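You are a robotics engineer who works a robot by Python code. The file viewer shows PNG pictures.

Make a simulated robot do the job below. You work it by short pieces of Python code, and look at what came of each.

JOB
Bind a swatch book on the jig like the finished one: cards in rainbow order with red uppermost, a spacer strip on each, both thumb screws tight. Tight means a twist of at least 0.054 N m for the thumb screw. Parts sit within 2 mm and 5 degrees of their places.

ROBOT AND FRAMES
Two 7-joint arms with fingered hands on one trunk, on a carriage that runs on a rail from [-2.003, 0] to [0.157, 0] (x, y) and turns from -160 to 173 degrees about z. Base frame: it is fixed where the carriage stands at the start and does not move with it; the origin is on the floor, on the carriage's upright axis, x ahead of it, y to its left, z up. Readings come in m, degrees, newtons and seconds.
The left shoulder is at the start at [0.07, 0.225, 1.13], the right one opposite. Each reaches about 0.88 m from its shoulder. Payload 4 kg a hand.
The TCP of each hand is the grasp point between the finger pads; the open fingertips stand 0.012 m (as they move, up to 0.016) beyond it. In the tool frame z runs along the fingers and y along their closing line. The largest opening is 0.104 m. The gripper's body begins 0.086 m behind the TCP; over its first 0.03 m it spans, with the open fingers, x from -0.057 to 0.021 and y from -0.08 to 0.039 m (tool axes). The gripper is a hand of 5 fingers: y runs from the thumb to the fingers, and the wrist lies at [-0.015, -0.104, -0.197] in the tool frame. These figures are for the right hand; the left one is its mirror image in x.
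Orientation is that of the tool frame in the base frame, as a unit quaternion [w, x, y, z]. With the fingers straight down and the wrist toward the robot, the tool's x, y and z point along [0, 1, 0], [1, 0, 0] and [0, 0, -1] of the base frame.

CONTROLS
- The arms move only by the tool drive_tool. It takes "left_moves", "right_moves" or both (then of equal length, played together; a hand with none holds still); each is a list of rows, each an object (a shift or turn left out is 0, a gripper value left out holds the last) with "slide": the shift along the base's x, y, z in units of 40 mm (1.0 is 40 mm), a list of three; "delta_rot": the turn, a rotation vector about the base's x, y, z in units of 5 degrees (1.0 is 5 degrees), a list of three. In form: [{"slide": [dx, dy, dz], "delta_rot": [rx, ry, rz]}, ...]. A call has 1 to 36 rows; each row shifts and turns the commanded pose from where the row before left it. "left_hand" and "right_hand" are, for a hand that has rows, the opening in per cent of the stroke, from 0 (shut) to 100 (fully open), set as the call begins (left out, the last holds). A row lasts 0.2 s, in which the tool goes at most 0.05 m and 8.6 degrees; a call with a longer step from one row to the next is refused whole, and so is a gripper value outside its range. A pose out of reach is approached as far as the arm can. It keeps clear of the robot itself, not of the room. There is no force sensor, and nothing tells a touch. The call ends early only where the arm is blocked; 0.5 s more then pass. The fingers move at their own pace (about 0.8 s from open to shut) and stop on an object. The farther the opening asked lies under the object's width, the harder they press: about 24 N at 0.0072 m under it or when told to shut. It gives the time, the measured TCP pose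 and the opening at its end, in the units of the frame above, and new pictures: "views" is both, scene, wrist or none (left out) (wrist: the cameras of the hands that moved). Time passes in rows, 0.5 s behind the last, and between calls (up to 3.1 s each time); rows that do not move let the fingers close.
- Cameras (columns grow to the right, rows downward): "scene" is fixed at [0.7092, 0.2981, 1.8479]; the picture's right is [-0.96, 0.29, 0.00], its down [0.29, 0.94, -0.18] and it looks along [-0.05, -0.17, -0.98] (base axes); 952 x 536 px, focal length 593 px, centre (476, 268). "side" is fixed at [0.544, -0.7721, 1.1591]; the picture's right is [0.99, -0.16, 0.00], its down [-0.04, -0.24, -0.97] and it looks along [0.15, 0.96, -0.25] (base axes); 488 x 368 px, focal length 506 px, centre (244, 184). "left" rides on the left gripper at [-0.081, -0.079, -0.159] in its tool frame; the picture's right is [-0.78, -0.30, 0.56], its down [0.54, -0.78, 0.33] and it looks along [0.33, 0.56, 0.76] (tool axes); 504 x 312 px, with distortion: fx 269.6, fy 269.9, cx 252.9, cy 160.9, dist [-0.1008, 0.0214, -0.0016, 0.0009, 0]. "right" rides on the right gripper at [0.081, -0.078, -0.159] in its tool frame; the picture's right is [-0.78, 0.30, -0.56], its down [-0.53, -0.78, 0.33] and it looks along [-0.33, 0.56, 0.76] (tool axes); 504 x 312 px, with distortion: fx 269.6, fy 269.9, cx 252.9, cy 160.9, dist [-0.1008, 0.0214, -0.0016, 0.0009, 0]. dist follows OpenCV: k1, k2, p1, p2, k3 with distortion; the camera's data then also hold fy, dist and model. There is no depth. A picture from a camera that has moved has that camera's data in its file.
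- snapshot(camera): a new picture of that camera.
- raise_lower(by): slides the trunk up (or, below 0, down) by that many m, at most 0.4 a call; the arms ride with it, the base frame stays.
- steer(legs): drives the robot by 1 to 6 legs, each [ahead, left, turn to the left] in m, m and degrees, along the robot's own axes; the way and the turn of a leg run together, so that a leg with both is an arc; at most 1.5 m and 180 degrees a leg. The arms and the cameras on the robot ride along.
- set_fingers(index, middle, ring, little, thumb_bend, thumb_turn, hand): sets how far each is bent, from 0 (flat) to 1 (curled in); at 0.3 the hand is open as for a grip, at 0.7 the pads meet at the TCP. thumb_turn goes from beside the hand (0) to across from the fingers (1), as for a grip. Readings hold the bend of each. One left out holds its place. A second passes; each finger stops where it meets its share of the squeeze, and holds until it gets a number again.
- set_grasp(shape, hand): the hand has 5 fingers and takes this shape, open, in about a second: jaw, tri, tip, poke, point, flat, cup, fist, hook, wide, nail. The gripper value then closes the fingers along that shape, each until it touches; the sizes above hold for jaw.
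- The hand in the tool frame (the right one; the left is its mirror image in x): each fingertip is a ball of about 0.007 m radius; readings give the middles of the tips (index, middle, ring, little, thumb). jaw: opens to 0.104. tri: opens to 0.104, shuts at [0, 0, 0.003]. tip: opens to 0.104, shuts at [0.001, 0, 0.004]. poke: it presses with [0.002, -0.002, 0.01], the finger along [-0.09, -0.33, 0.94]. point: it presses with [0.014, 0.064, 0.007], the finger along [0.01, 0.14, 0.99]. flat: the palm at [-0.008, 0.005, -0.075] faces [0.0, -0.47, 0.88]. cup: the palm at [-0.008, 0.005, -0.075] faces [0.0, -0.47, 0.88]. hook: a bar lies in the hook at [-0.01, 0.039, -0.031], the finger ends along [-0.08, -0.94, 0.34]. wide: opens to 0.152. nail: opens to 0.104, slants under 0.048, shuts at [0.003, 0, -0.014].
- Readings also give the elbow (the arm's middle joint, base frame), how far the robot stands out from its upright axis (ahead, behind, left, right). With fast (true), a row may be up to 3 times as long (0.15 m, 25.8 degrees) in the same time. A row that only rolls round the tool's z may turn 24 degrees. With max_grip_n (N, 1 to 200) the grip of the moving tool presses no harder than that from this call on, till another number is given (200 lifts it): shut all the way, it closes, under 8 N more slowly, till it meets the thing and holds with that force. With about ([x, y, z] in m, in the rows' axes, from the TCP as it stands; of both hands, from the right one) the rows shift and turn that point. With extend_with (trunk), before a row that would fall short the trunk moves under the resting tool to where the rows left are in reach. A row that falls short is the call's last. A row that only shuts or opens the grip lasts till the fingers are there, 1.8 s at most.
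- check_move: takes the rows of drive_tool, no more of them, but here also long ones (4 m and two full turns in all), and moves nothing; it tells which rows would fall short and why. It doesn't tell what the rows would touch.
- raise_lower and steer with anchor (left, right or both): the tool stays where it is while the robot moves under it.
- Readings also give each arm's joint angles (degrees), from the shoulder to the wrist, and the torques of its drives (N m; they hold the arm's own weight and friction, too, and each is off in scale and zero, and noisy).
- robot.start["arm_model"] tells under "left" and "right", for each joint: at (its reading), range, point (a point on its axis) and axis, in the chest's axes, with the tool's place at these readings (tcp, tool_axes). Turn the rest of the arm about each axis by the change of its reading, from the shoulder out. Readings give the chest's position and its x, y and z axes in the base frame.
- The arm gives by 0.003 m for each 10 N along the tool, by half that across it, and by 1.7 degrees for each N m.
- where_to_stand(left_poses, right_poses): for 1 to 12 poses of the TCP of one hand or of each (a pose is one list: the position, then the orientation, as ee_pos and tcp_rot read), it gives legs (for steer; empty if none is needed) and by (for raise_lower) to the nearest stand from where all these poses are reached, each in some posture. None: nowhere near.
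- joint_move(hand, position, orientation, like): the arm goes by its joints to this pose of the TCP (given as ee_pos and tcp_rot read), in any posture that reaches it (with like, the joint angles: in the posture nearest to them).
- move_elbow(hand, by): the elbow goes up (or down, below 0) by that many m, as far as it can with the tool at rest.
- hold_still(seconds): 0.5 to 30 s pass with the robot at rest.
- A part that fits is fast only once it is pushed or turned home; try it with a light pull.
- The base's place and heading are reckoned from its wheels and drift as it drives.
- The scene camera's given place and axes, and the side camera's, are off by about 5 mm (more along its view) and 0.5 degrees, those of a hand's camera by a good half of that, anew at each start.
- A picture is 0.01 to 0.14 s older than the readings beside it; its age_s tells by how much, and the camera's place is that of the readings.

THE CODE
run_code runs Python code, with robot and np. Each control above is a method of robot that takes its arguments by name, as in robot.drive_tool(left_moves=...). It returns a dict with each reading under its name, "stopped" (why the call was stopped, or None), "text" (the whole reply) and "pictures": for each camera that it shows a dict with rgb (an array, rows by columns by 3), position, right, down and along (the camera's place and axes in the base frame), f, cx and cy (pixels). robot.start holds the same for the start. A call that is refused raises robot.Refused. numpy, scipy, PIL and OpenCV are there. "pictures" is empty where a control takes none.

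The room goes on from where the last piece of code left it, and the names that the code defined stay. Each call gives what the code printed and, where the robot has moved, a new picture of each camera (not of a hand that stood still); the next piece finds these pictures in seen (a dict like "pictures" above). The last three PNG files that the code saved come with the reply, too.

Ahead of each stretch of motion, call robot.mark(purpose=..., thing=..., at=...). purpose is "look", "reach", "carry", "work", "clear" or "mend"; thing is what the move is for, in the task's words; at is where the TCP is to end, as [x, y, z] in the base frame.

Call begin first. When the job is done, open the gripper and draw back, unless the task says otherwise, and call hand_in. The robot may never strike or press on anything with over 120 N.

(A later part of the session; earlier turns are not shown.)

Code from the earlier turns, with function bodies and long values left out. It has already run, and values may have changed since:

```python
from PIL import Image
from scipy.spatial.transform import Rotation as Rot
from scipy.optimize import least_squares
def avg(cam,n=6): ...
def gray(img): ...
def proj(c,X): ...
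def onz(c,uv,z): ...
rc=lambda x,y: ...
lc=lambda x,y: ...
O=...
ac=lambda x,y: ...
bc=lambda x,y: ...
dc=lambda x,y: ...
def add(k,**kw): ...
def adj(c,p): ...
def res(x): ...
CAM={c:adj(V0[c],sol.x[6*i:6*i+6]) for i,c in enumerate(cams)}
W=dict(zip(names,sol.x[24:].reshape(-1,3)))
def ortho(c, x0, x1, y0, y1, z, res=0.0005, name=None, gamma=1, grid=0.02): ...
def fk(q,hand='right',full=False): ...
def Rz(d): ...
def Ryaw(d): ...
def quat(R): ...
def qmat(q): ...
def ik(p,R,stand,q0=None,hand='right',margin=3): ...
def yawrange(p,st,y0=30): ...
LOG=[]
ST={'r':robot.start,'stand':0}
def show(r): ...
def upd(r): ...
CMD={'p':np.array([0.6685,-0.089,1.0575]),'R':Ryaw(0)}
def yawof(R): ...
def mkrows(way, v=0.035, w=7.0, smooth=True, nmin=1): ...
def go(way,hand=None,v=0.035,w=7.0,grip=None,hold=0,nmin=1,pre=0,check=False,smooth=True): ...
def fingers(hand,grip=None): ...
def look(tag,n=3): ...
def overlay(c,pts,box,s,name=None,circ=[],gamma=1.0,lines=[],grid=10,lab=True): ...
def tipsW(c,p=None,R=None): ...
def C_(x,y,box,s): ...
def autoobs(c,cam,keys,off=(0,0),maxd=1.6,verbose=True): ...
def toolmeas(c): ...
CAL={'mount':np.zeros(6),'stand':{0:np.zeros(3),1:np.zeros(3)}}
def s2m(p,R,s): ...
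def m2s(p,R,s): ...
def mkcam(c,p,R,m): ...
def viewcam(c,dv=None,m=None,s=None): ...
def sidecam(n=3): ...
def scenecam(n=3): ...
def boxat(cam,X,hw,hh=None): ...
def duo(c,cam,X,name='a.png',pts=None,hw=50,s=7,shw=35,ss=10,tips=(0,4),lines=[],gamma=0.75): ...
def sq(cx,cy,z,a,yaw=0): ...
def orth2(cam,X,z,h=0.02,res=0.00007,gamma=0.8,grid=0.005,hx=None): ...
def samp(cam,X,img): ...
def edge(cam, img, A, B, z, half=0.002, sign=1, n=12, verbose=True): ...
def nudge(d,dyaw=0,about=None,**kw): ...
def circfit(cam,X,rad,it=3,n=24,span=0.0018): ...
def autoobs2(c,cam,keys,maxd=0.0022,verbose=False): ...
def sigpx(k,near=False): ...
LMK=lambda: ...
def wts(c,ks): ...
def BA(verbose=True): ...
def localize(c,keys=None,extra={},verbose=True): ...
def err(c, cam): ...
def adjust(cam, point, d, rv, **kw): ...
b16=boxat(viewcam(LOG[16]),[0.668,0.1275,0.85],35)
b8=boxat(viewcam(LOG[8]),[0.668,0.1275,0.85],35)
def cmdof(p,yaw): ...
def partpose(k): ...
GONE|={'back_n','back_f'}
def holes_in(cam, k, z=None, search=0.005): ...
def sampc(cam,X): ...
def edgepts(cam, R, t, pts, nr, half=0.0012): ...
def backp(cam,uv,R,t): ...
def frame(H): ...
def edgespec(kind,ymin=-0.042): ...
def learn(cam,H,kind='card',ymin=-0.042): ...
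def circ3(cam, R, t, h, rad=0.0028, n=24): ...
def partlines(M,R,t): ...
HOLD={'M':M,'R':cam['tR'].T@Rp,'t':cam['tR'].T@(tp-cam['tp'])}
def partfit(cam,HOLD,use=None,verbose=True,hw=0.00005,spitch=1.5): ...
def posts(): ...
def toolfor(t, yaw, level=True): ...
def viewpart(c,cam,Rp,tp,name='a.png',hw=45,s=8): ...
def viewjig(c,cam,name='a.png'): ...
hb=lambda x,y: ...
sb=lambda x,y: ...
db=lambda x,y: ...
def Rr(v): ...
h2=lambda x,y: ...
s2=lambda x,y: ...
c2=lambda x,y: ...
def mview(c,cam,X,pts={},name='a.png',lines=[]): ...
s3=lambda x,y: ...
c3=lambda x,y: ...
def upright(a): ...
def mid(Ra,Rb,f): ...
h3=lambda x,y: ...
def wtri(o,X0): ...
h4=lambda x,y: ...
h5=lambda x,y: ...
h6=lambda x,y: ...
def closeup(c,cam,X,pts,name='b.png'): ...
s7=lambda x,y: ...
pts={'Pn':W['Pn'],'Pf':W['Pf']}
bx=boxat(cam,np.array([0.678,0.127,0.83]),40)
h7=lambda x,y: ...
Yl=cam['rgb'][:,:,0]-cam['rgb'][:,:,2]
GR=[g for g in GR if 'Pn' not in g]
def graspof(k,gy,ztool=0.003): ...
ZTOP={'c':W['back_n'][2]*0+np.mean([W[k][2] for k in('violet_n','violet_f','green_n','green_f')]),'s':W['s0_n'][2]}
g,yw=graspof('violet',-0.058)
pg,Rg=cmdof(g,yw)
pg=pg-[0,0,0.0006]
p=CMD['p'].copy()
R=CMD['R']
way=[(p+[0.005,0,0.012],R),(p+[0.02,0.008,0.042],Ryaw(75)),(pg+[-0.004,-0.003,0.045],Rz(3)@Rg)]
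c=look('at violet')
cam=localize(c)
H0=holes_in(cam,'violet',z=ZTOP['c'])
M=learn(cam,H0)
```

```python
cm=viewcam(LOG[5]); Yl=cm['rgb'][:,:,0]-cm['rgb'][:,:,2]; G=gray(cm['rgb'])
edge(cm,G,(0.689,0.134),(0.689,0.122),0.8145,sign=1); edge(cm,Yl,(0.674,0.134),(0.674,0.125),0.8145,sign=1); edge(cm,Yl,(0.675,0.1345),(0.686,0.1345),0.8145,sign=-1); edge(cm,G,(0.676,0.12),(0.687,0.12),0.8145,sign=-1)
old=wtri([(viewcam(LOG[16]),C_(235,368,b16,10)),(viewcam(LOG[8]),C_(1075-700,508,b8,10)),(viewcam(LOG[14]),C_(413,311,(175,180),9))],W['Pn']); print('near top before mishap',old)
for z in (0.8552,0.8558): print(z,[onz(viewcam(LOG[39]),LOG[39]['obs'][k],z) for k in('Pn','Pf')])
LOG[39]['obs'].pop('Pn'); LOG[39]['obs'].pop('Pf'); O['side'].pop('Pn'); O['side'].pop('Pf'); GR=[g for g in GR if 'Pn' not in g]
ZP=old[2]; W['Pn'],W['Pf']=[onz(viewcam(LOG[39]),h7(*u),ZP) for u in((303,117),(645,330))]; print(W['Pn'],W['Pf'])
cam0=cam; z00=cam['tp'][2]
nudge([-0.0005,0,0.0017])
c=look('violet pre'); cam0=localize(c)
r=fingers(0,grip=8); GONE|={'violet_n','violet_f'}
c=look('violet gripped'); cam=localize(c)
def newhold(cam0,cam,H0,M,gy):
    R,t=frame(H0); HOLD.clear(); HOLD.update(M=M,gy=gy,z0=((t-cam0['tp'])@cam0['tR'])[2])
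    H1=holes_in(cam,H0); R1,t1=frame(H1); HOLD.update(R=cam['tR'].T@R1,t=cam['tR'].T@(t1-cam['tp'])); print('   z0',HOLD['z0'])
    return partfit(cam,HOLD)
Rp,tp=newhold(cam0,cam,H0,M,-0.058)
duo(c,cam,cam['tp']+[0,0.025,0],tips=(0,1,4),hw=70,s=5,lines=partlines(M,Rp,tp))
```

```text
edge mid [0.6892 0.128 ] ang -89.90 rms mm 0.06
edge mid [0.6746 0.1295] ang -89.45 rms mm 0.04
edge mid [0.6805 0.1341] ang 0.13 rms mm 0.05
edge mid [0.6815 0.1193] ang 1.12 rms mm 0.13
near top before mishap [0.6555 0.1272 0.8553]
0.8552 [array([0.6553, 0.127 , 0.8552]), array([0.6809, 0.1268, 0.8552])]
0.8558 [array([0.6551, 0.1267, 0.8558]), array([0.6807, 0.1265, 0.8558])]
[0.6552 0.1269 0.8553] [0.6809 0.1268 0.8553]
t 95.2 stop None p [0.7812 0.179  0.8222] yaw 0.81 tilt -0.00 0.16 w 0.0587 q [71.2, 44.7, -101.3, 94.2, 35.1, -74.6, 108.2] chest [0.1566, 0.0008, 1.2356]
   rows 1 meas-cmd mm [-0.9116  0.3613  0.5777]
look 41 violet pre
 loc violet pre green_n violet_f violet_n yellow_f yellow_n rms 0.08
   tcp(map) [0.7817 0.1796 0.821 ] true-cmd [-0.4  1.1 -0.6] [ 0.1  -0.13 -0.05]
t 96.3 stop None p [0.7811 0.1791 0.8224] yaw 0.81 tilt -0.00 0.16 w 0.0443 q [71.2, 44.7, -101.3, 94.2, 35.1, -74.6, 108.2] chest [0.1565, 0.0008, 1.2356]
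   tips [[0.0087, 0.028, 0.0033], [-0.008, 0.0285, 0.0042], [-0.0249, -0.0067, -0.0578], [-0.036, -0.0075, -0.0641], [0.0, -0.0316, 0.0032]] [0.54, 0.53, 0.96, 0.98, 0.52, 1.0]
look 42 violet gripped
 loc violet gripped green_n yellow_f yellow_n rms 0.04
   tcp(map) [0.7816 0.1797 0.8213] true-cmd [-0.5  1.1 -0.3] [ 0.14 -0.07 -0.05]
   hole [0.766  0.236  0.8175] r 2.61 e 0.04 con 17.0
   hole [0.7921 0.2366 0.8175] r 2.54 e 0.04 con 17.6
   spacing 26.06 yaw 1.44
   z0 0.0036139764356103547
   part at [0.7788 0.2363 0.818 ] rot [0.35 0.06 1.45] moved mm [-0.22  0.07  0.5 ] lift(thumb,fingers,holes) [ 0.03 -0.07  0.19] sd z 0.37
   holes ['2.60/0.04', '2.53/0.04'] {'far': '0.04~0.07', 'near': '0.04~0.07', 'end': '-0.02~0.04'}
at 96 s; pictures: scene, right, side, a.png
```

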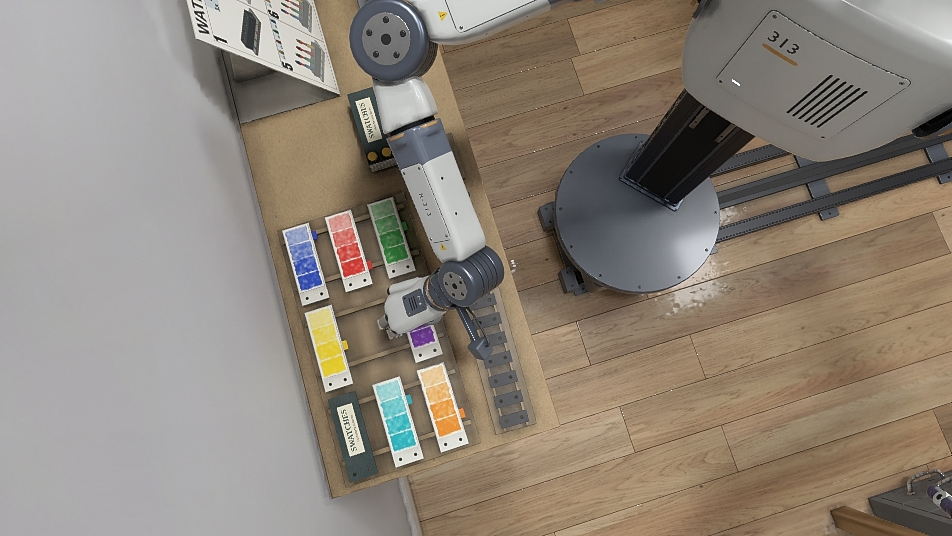

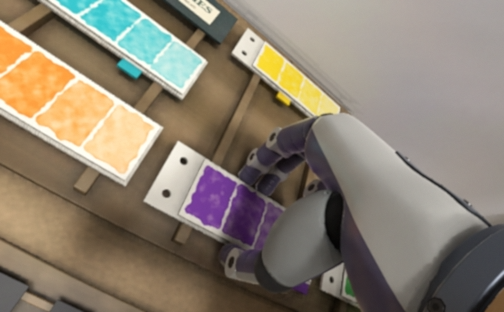

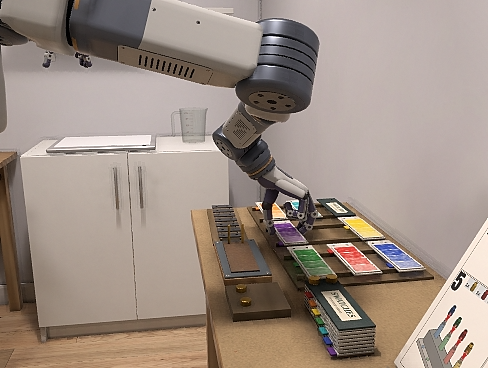

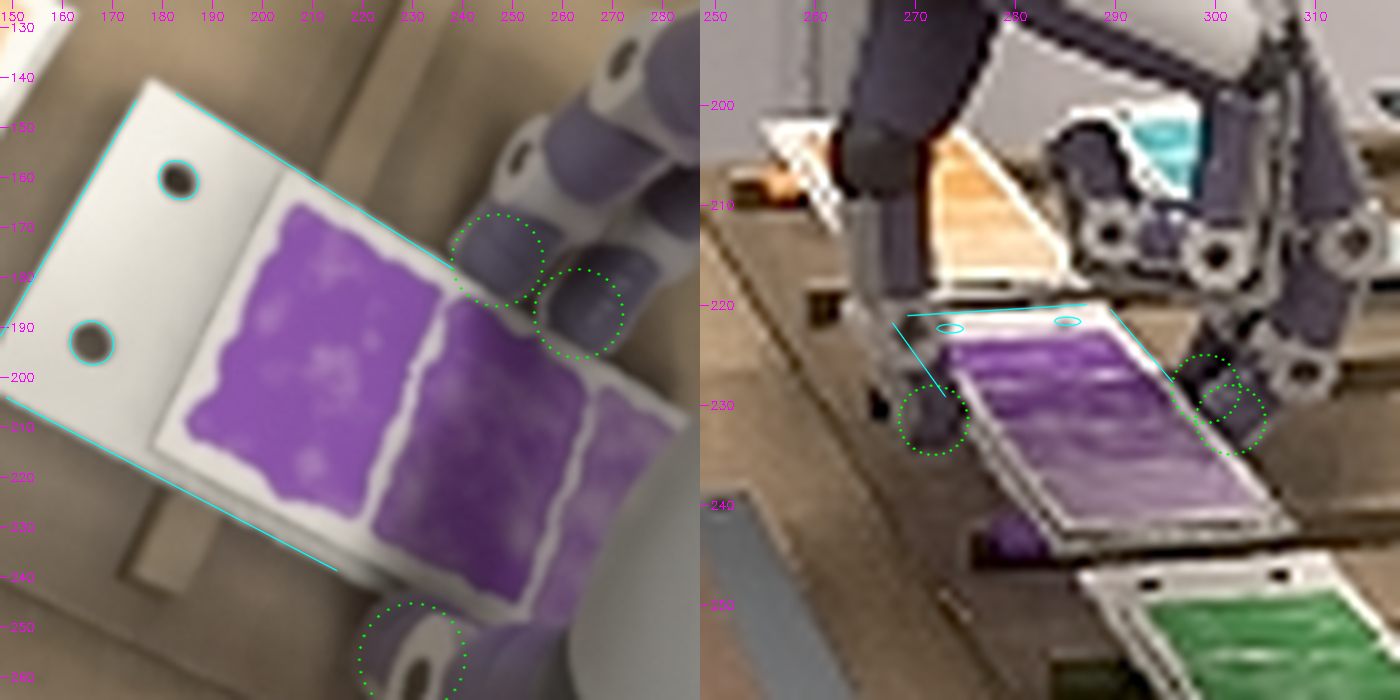

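```python
TH=0.0022; JY=-0.1
BIAS=np.array([-0.0002,0.0002,0.0002])
def carry(thing,gap=0.003,lift=0.024,ztop=0.874,level=False,v=0.03):
    PC=(W['Pn']+W['Pf'])/2
    pt,Rt=toolfor(PC+[0,0,TH+gap],JY,level); pc,Rc=m2s(pt,Rt,CAL['stand'][ST['stand']]); pc=pc-BIAS
    p=CMD['p'].copy(); u=(pc-p)*[1,1,0]; d=np.linalg.norm(u); u/=d
    way=[(p+0.002*u+[0,0,lift],CMD['R'])]
    if d>0.09: way.append(((p+pc)/2*[1,1,0]+[0,0,ztop],Rc))
    way+=[(pc-0.006*u+[0,0,0.009],Rc),(pc,Rc)]
    robot.mark(purpose='carry',thing=thing,at=[float(x) for x in pc])
    go(way,v=v)
    return measure(thing+' over posts')
def measure(tag,fit=True,name='a.png'):
    PC=(W['Pn']+W['Pf'])/2; c=look(tag); cam=localize(c); old=(HOLD['R'].copy(),HOLD['t'].copy())
    Rp,tp=cam['tR']@old[0],cam['tp']+cam['tR']@old[1]; print('   as gripped: error mm',np.round(1000*(tp-PC),2),'yaw %.2f'%np.degrees(np.arctan2(Rp[1,0],Rp[0,0])))
    if fit:
        R2,t2=partfit(cam,HOLD); print('   as seen:    error mm',np.round(1000*(t2-PC),2),'yaw %.2f'%np.degrees(np.arctan2(R2[1,0],R2[0,0]))); HOLD['seen']=(HOLD['R'],HOLD['t']); HOLD['R'],HOLD['t']=old
    viewpart(c,cam,Rp,tp,name=name,hw=40,s=9); return c,cam,Rp,tp
c,cam,Rp,tp=carry('violet card')
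```

```text
t 98.4 stop None p [0.6705 0.0705 0.8638] yaw -0.65 tilt 0.00 0.32 w 0.0324 q [70.4, 61.3, -104.2, 128.9, 28.9, -90.2, 120.8] chest [0.1568, 0.0008, 1.2323]
   rows 9 meas-cmd mm [0.9419 0.4625 0.0542]
look 43 violet card over posts
 loc violet card over posts blue_f blue_n green_f green_n j_lf j_ln j_rn red_f red_n s0_f s0_n s1_f s1_n s2_f rms 0.15
   tcp(map) [0.6696 0.0705 0.8647] true-cmd [0.  0.6 0.9] [ 0.31 -0.08  0.01]
   as gripped: error mm [0.2  0.4  6.21] yaw -0.09
   part at [0.6678 0.1276 0.8606] rot [-0.76 -0.86  0.08] moved mm [-0.5   0.29 -0.97] lift(thumb,fingers,holes) [-0.03  0.62 -0.78] sd z 0.64
   holes ['3.04/0.48', '2.86/0.61'] {'far': '-0.03~0.44', 'near': '0.05~0.36', 'end': '-0.06~0.05'}
   as seen:    error mm [-0.3   0.69  5.23] yaw 0.09
at 98 s; pictures: scene, right, side, a.png
```

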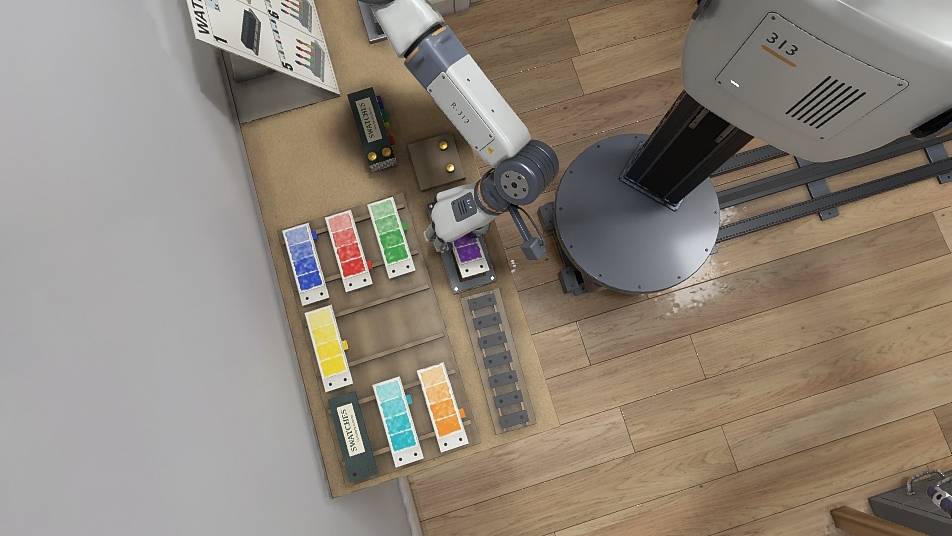

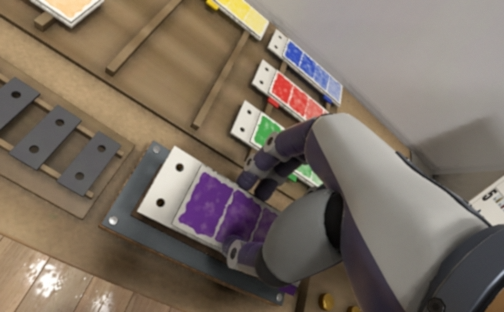

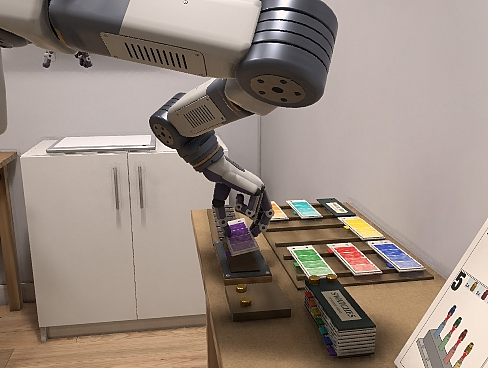

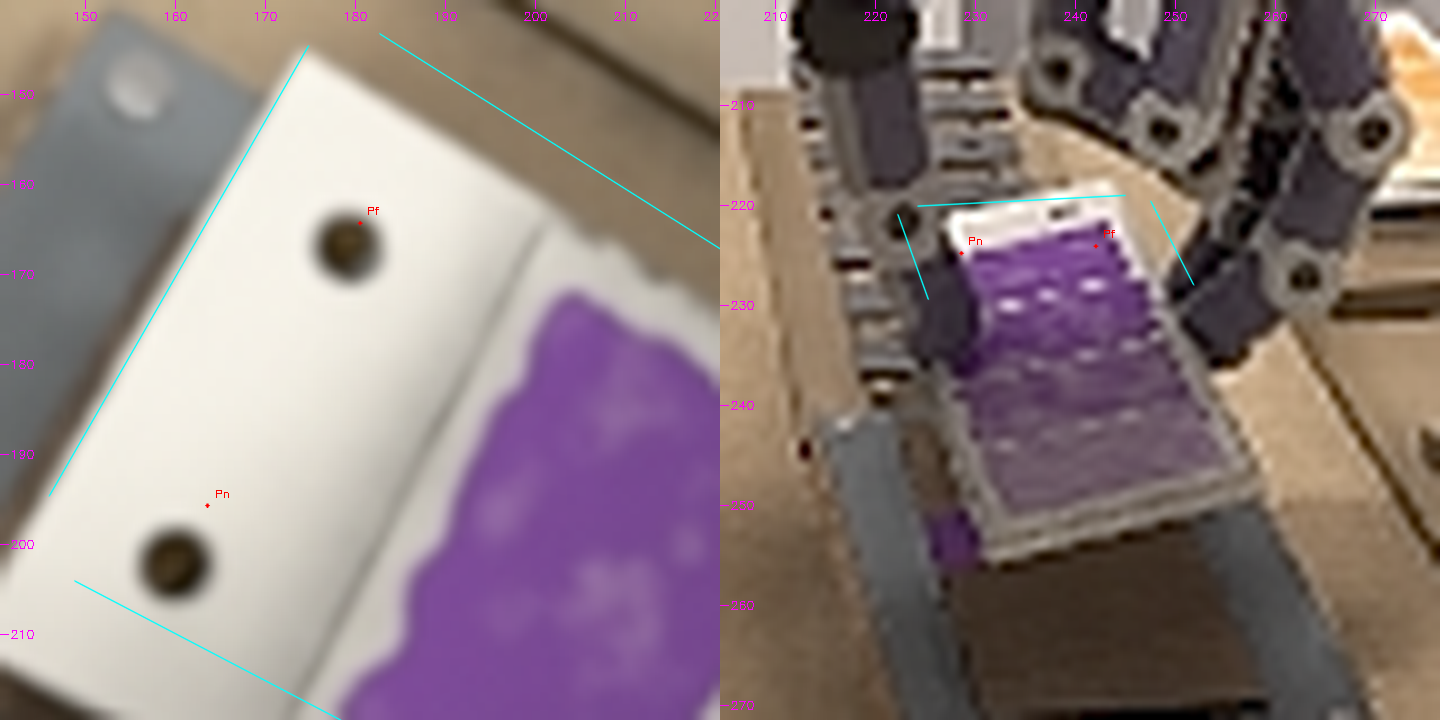

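```python
print(ST['r']['right_fingertips'],ST['r']['right_bend'])
sd=sidecam(5); overlay(sd,{},(212,205,277,262),17,'a.png',gamma=0.55)
cN=avg('right',3); print(np.abs(cN['rgb']-c['rgb']).max())
overlay(cam,{},(130,135,310,300),6,'b.png',gamma=0.6)
H1=holes_in(cam,[tp+[-0.019,0,0],tp+[0.007,0,0]],search=0.004)
```

```text
[[0.0092, 0.0233, 0.0032], [-0.0088, 0.0243, 0.0041], [-0.0249, -0.0043, -0.0664], [-0.0375, -0.0062, -0.0703], [-0.0003, -0.0251, 0.0033]] [0.58, 0.57, 1.0, 1.0, 0.57, 1.0]
6.0
   hole [0.6483 0.1279 0.8615] r 2.53 e 0.06 con 21.7
   hole [0.6755 0.1275 0.8615] r 2.67 e 0.07 con 20.9
   spacing 27.21 yaw -0.78
at 98 s; pictures: a.png, b.png
```

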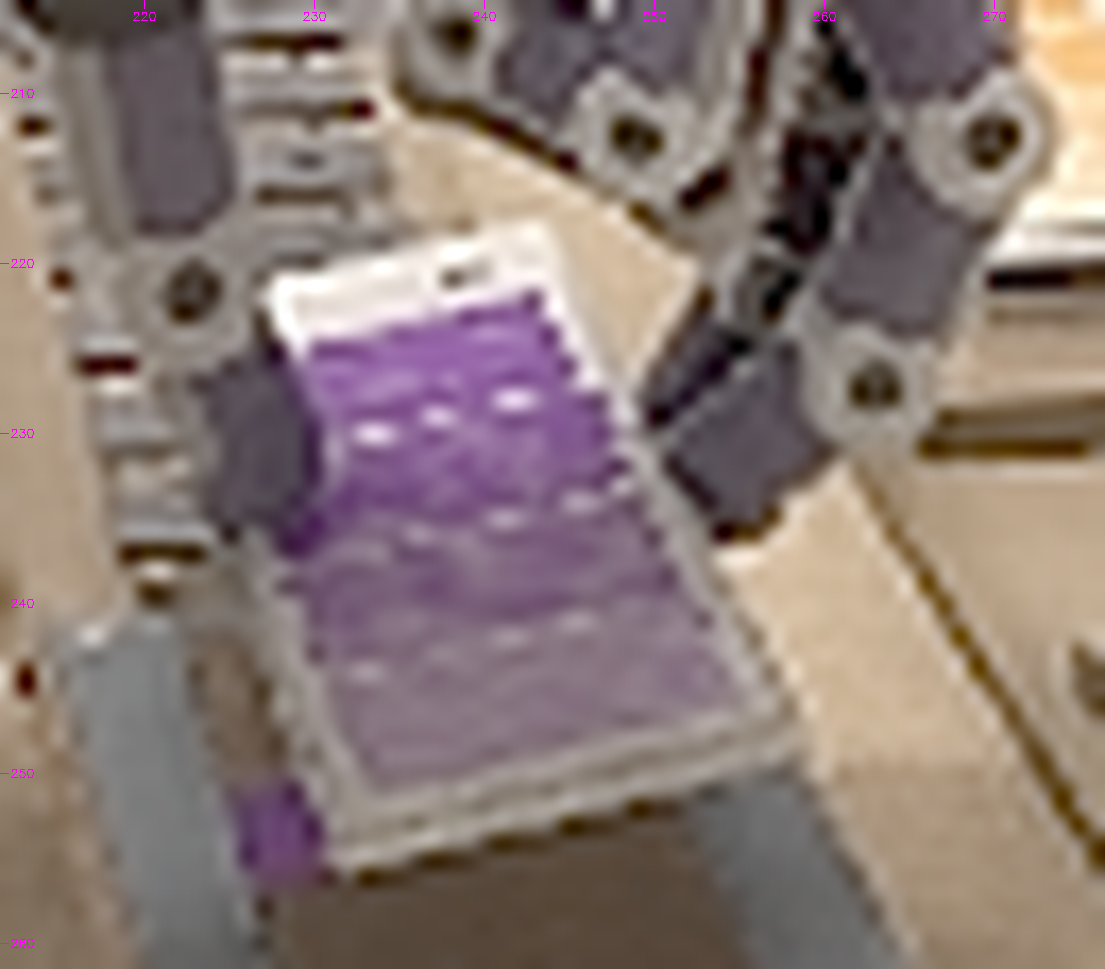

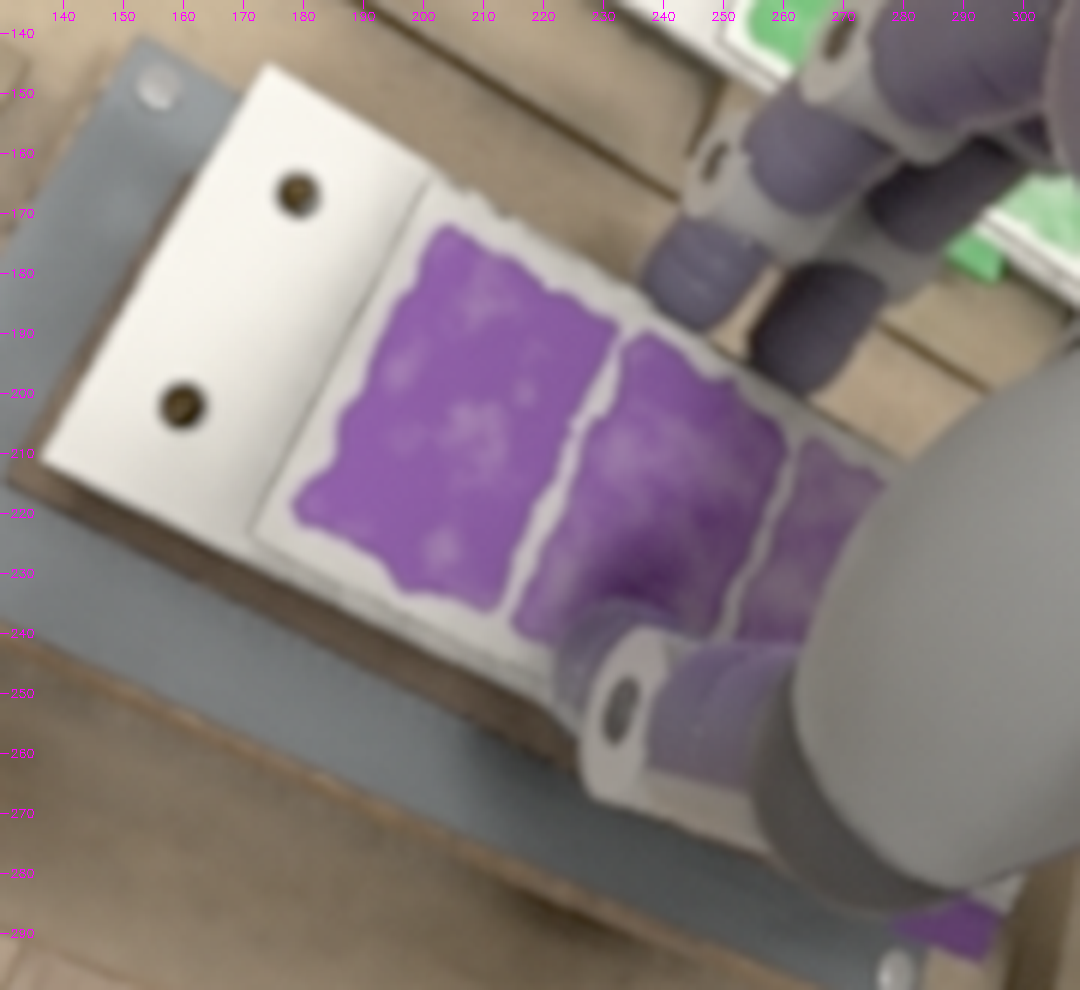

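```python
def freefit(cam,M,R0_,t0,extra=[],verbose=True,use=None):
    x=np.zeros(6); pose=lambda x:(Rot.from_rotvec(x[3:]).as_matrix()@R0_,t0+x[:3])
    for it in range(4):
        R,t=pose(x); hs=[circ3(cam,R,t,h) for h in M['holes']]; Hu=np.array([h[0] for h in hs]); E={}
        if it>0:
            for k,(pts,ax) in M['edges'].items():
                if use is not None and k not in use: continue
                nr=np.zeros_like(pts); nr[:,ax]=1; uv,g=edgepts(cam,R,t,pts,nr,half=0.001); E[k]=(uv,np.clip(g,0.05,1))
        def f(x):
            R,t=pose(x); r=[((backp(cam,Hu,R,t)-M['holes'])[:,:2]/0.00006).ravel()]
            for k,(uv,w) in E.items():
                pts,ax=M['edges'][k]; e=backp(cam,uv,R,t)[:,ax]-pts[:,ax]; m=np.median(e); r.append(w*(e-m)/0.00015); r.append([m/0.0002])
            for c_,q,u,s in extra: r.append((proj(c_,R@q+t)[0]-u)/s)
            r.append(x[:3]/0.004); r.append(x[3:]/np.radians(6)); return np.concatenate(r)
        s=least_squares(f,x,loss='soft_l1',x_scale=1e-3); x=s.x
    R,t=pose(x)
    if verbose: print('   part at',t,'rot',np.round(Rot.from_matrix(R).as_rotvec(degrees=True),2),[np.round(proj(c_,R@q+t)[0]-u,1).tolist() for c_,q,u,s in extra],[('%.2f/%.2f'%(h[1]*1000,h[2]*1000)) for h in hs])
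    return R,t
s8=lambda x,y:C_(x,y,(212,205),17)
ex=[(sd,np.array([0.024,0.010,0]),s8(543,220),0.4),(sd,np.array([0.024,-0.130,-0.001]),s8(815,765),0.4),(sd,np.array([-0.024,-0.130,-0.001]),s8(335,868),0.5),(sd,np.array([0.013,0.002,0]),s8(460,276),0.5)]
Rq,tq=freefit(cam,M,Rr([0,-8,0]),H1.mean(0),ex)
for nm,q in (('near edge',[-0.024,-0.058,0]),('far edge',[0.024,-0.058,0]),('holes',[0,0,0])): print(nm,cam['tR'].T@(Rq@np.array(q)+tq-cam['tp']))
cor=np.array([[0.024,0.01,0],[0.024,-0.13,0],[-0.024,-0.13,0],[-0.024,0.01,0],[0.024,0.01,0]])@Rq.T+tq
T=tipsW(c,cam['tp'],cam['tR']); circ=[(T[i],0.007) for i in (0,1,4)]
overlay(sd,{},(212,205,277,262),17,'a.png',circ,gamma=0.55,lines=[cor,np.array([[-0.024,-0.058,0],[0.024,-0.058,0]])@Rq.T+tq])
overlay(cam,{},(130,135,310,300),6,'b.png',circ,gamma=0.6,lines=[np.linspace(cor[i],cor[i+1],10) for i in range(4)]);
```

```text
part at [0.6624 0.1274 0.8597] rot [  4.27 -10.53   1.22] [[0.2, -0.1], [-0.1, -0.2], [-0.0, 0.7], [0.3, -0.4]] ['2.55/0.03', '2.60/0.03']
near edge [-0.0017 -0.0291  0.0134]
far edge [-0.0004  0.0181  0.0047]
holes [ 0.0568 -0.0079  0.0052]
at 98 s; pictures: a.png, b.png
```

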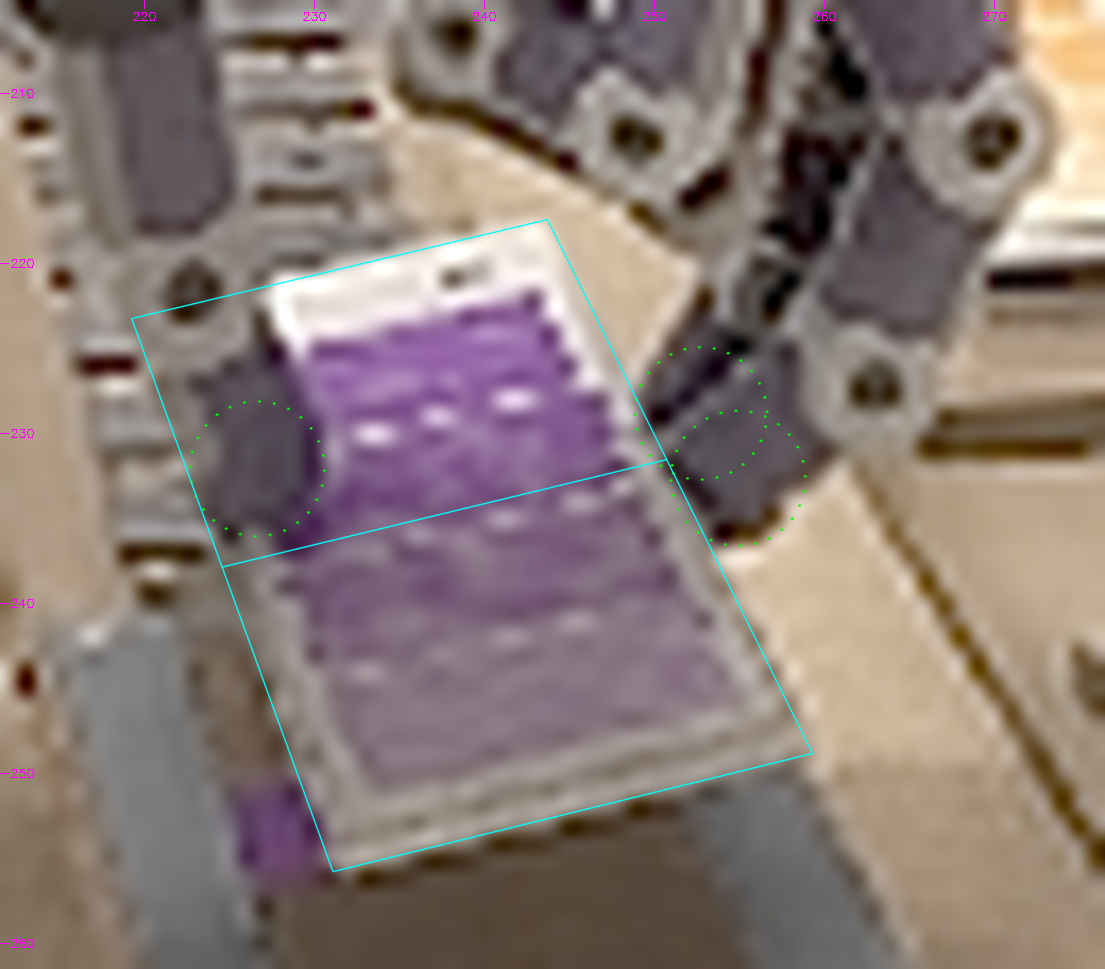

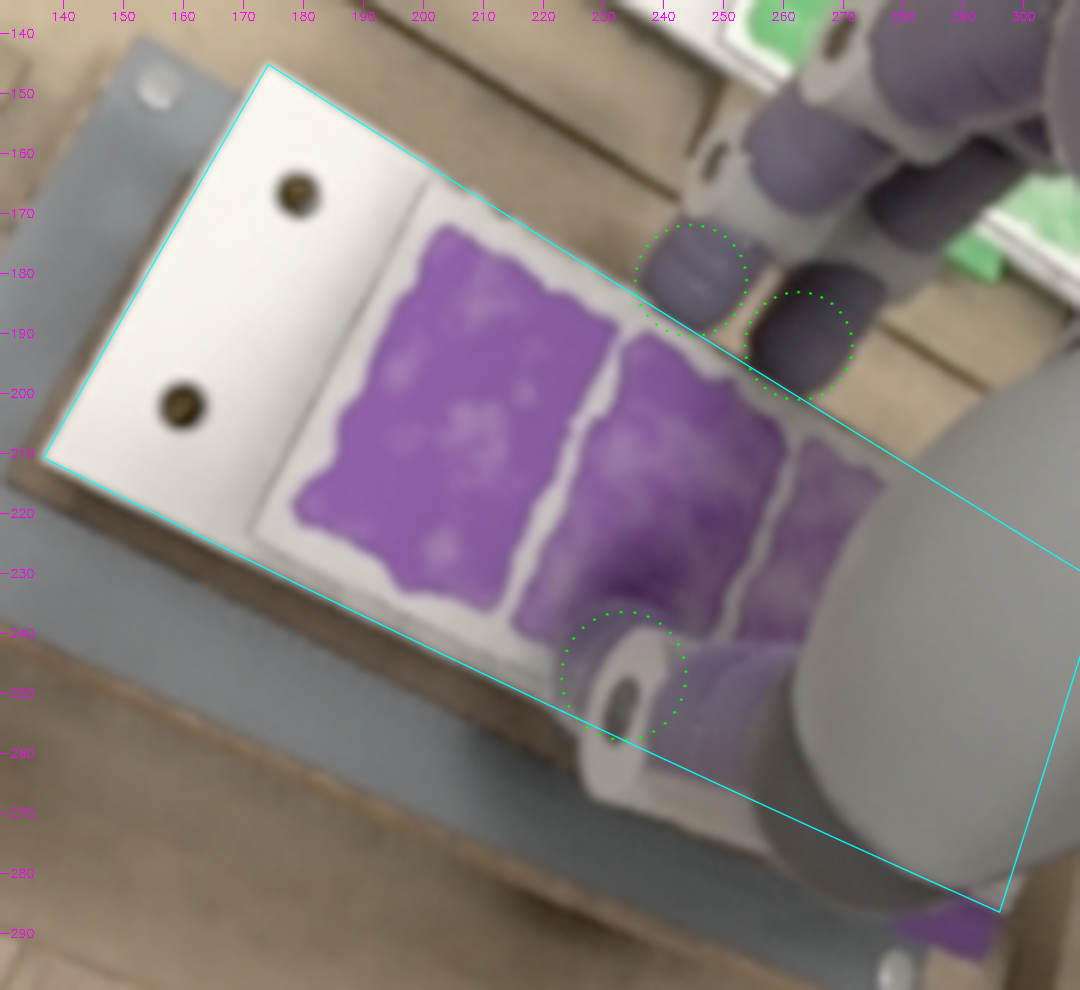

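```python
import inspect
pr=robot.snapshot(camera='right')['pictures']['right']; ps=robot.snapshot(camera='side')['pictures']['side']; pc_=robot.snapshot(camera='scene')['pictures']['scene']
Image.fromarray(pr['rgb']).resize((1512,936),Image.BICUBIC).save('a.png')
Image.fromarray(ps['rgb']).resize((1464,1104),Image.BICUBIC).save('b.png')
Image.fromarray(pc_['rgb']).resize((1428,804),Image.BICUBIC).save('c.png')
```

```text
at 98 s; pictures: a.png, b.png, c.png
```

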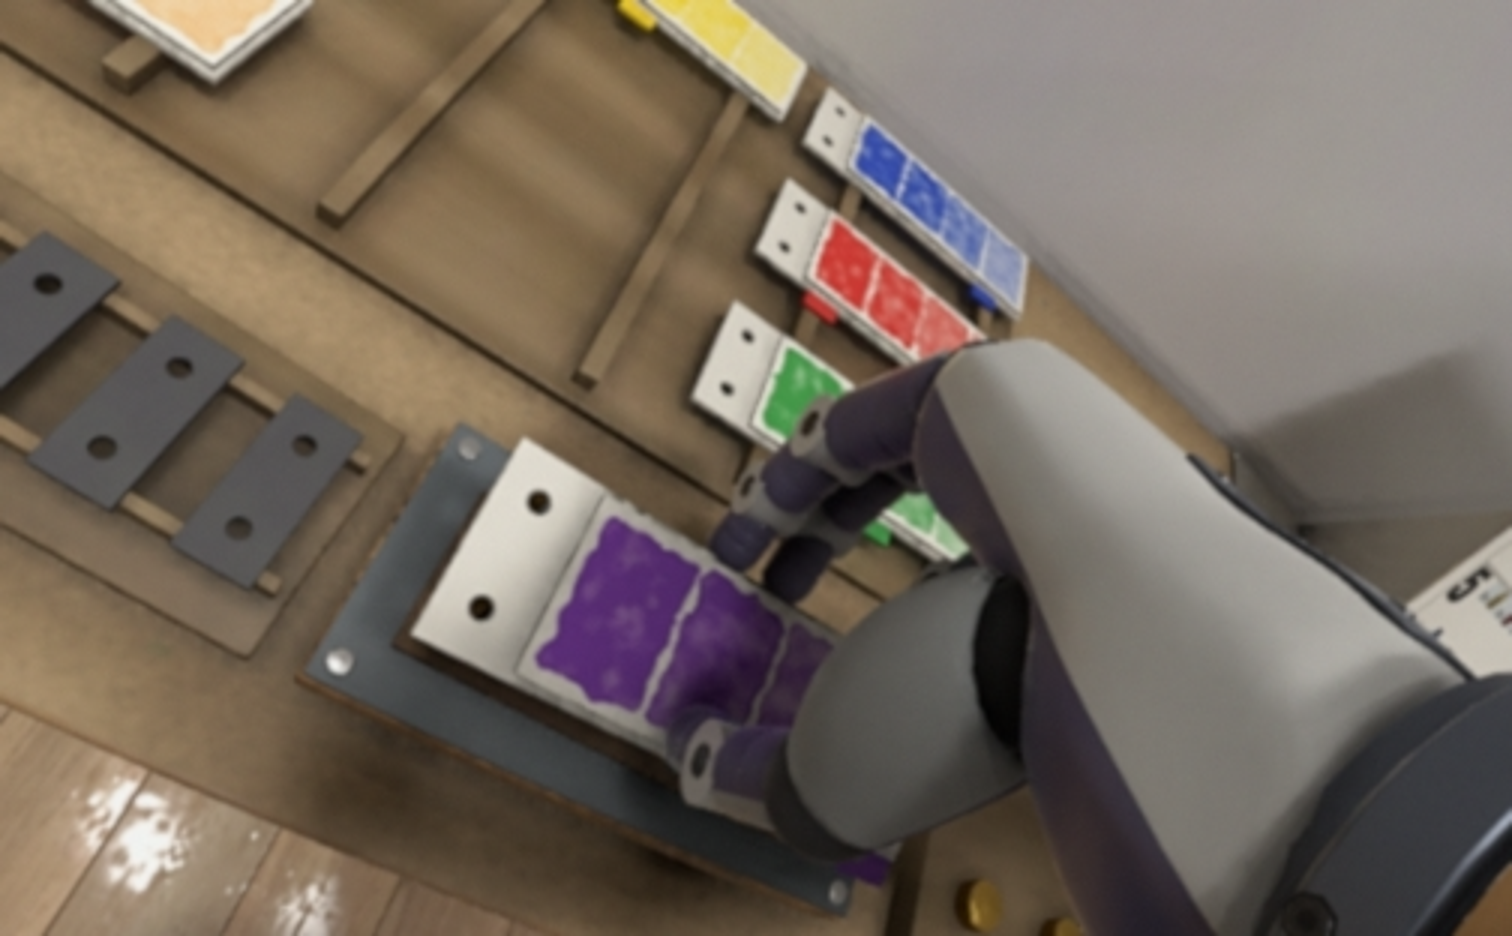

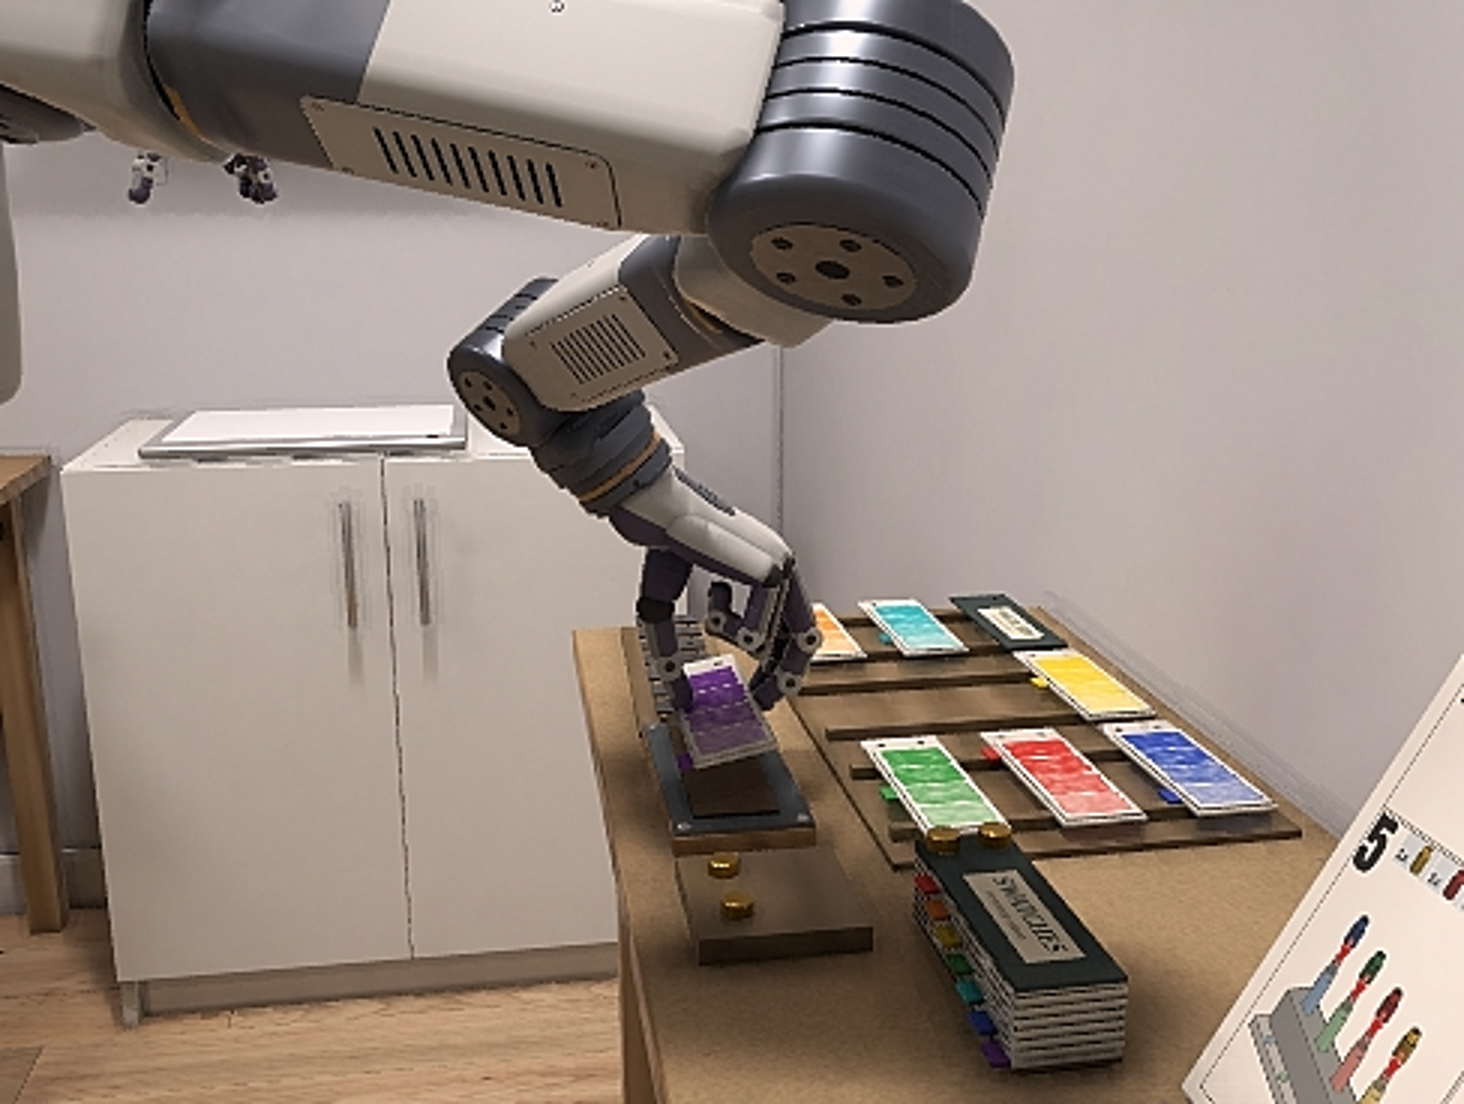

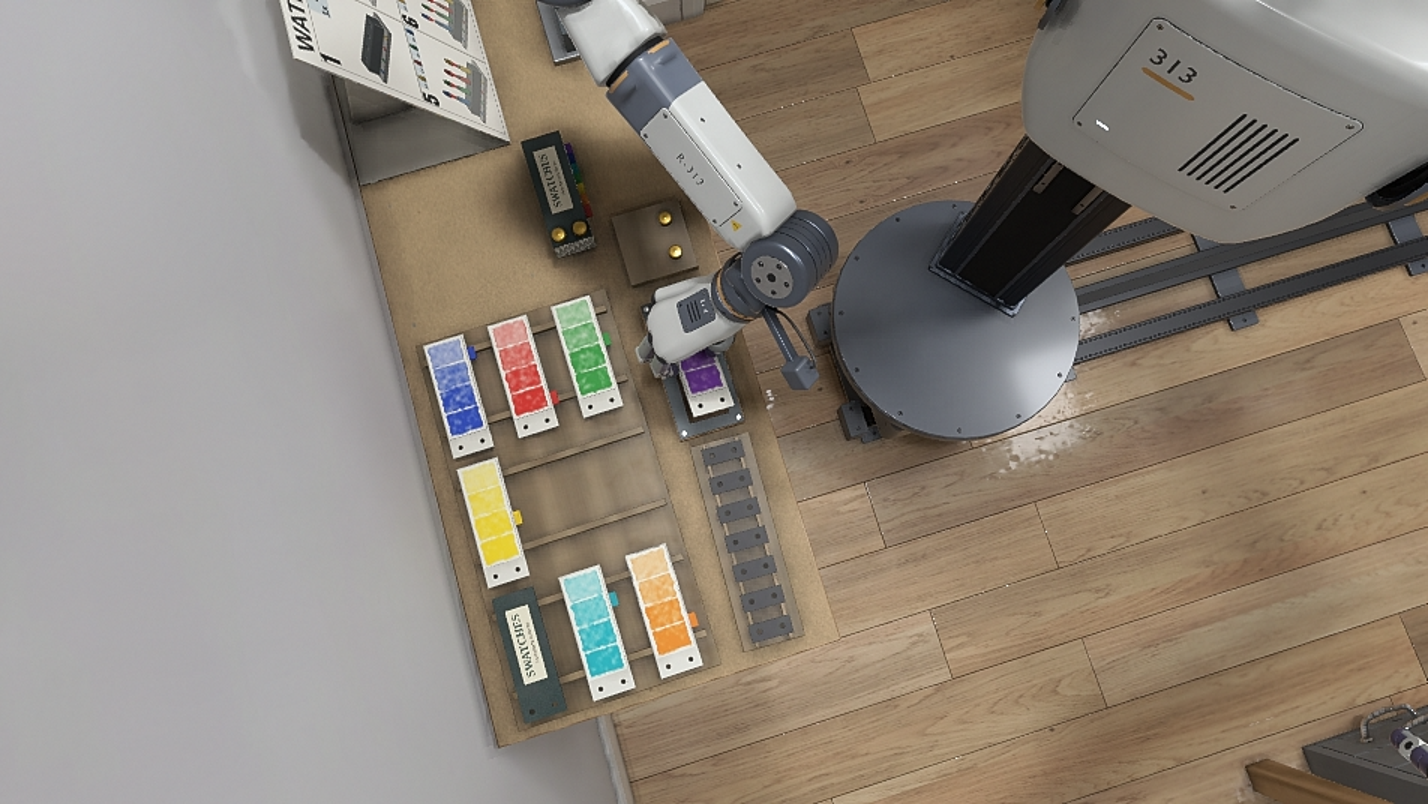

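```python
c=look('violet check',n=6); cam=localize(c)
Rq,tq=freefit(cam,M,Rq,tq)
sd=sidecam(8)
T=tipsW(c,cam['tp'],cam['tR']); circ=[(T[i],0.007) for i in (0,1,4)]
box=np.array([[-0.024,0.0097,0],[0.024,0.0097,0],[0.024,-0.1303,0],[-0.024,-0.1303,0],[-0.024,0.0097,0]])
L=[box@Rq.T+tq]
pts={k:W[k] for k in('Pn','Pf')}
a=overlay(cam,pts,(130,135,310,300),6,None,circ,gamma=0.7,lines=L,grid=20)
b=overlay(sd,pts,(205,200,285,280),12,None,circ,gamma=0.7,lines=L)
Image.fromarray(a).save('a.png'); Image.fromarray(b).save('b.png')
Image.fromarray(overlay(sd,{},(205,200,285,280),12,None,[],gamma=0.6)).save('c.png')
print(ST['r']['right_bend'],ST['r']['right_fingertips'])
```

```text
look 44 violet check
 loc violet check blue_f blue_n green_f green_n j_lf j_ln j_rn red_f red_n s0_f s0_n s1_f s1_n s2_f rms 0.15
   tcp(map) [0.6695 0.0705 0.8646] true-cmd [0.  0.6 0.9] [ 0.31 -0.08  0.01]
   part at [0.6627 0.1273 0.859 ] rot [  4.99 -11.91   1.42] [] ['2.57/0.02', '2.60/0.03']
[0.58, 0.57, 1.0, 1.0, 0.57, 1.0] [[0.0092, 0.0233, 0.0032], [-0.0088, 0.0243, 0.0041], [-0.0249, -0.0043, -0.0664], [-0.0375, -0.0062, -0.0703], [-0.0003, -0.0251, 0.0033]]
at 98 s; pictures: a.png, b.png, c.png
```

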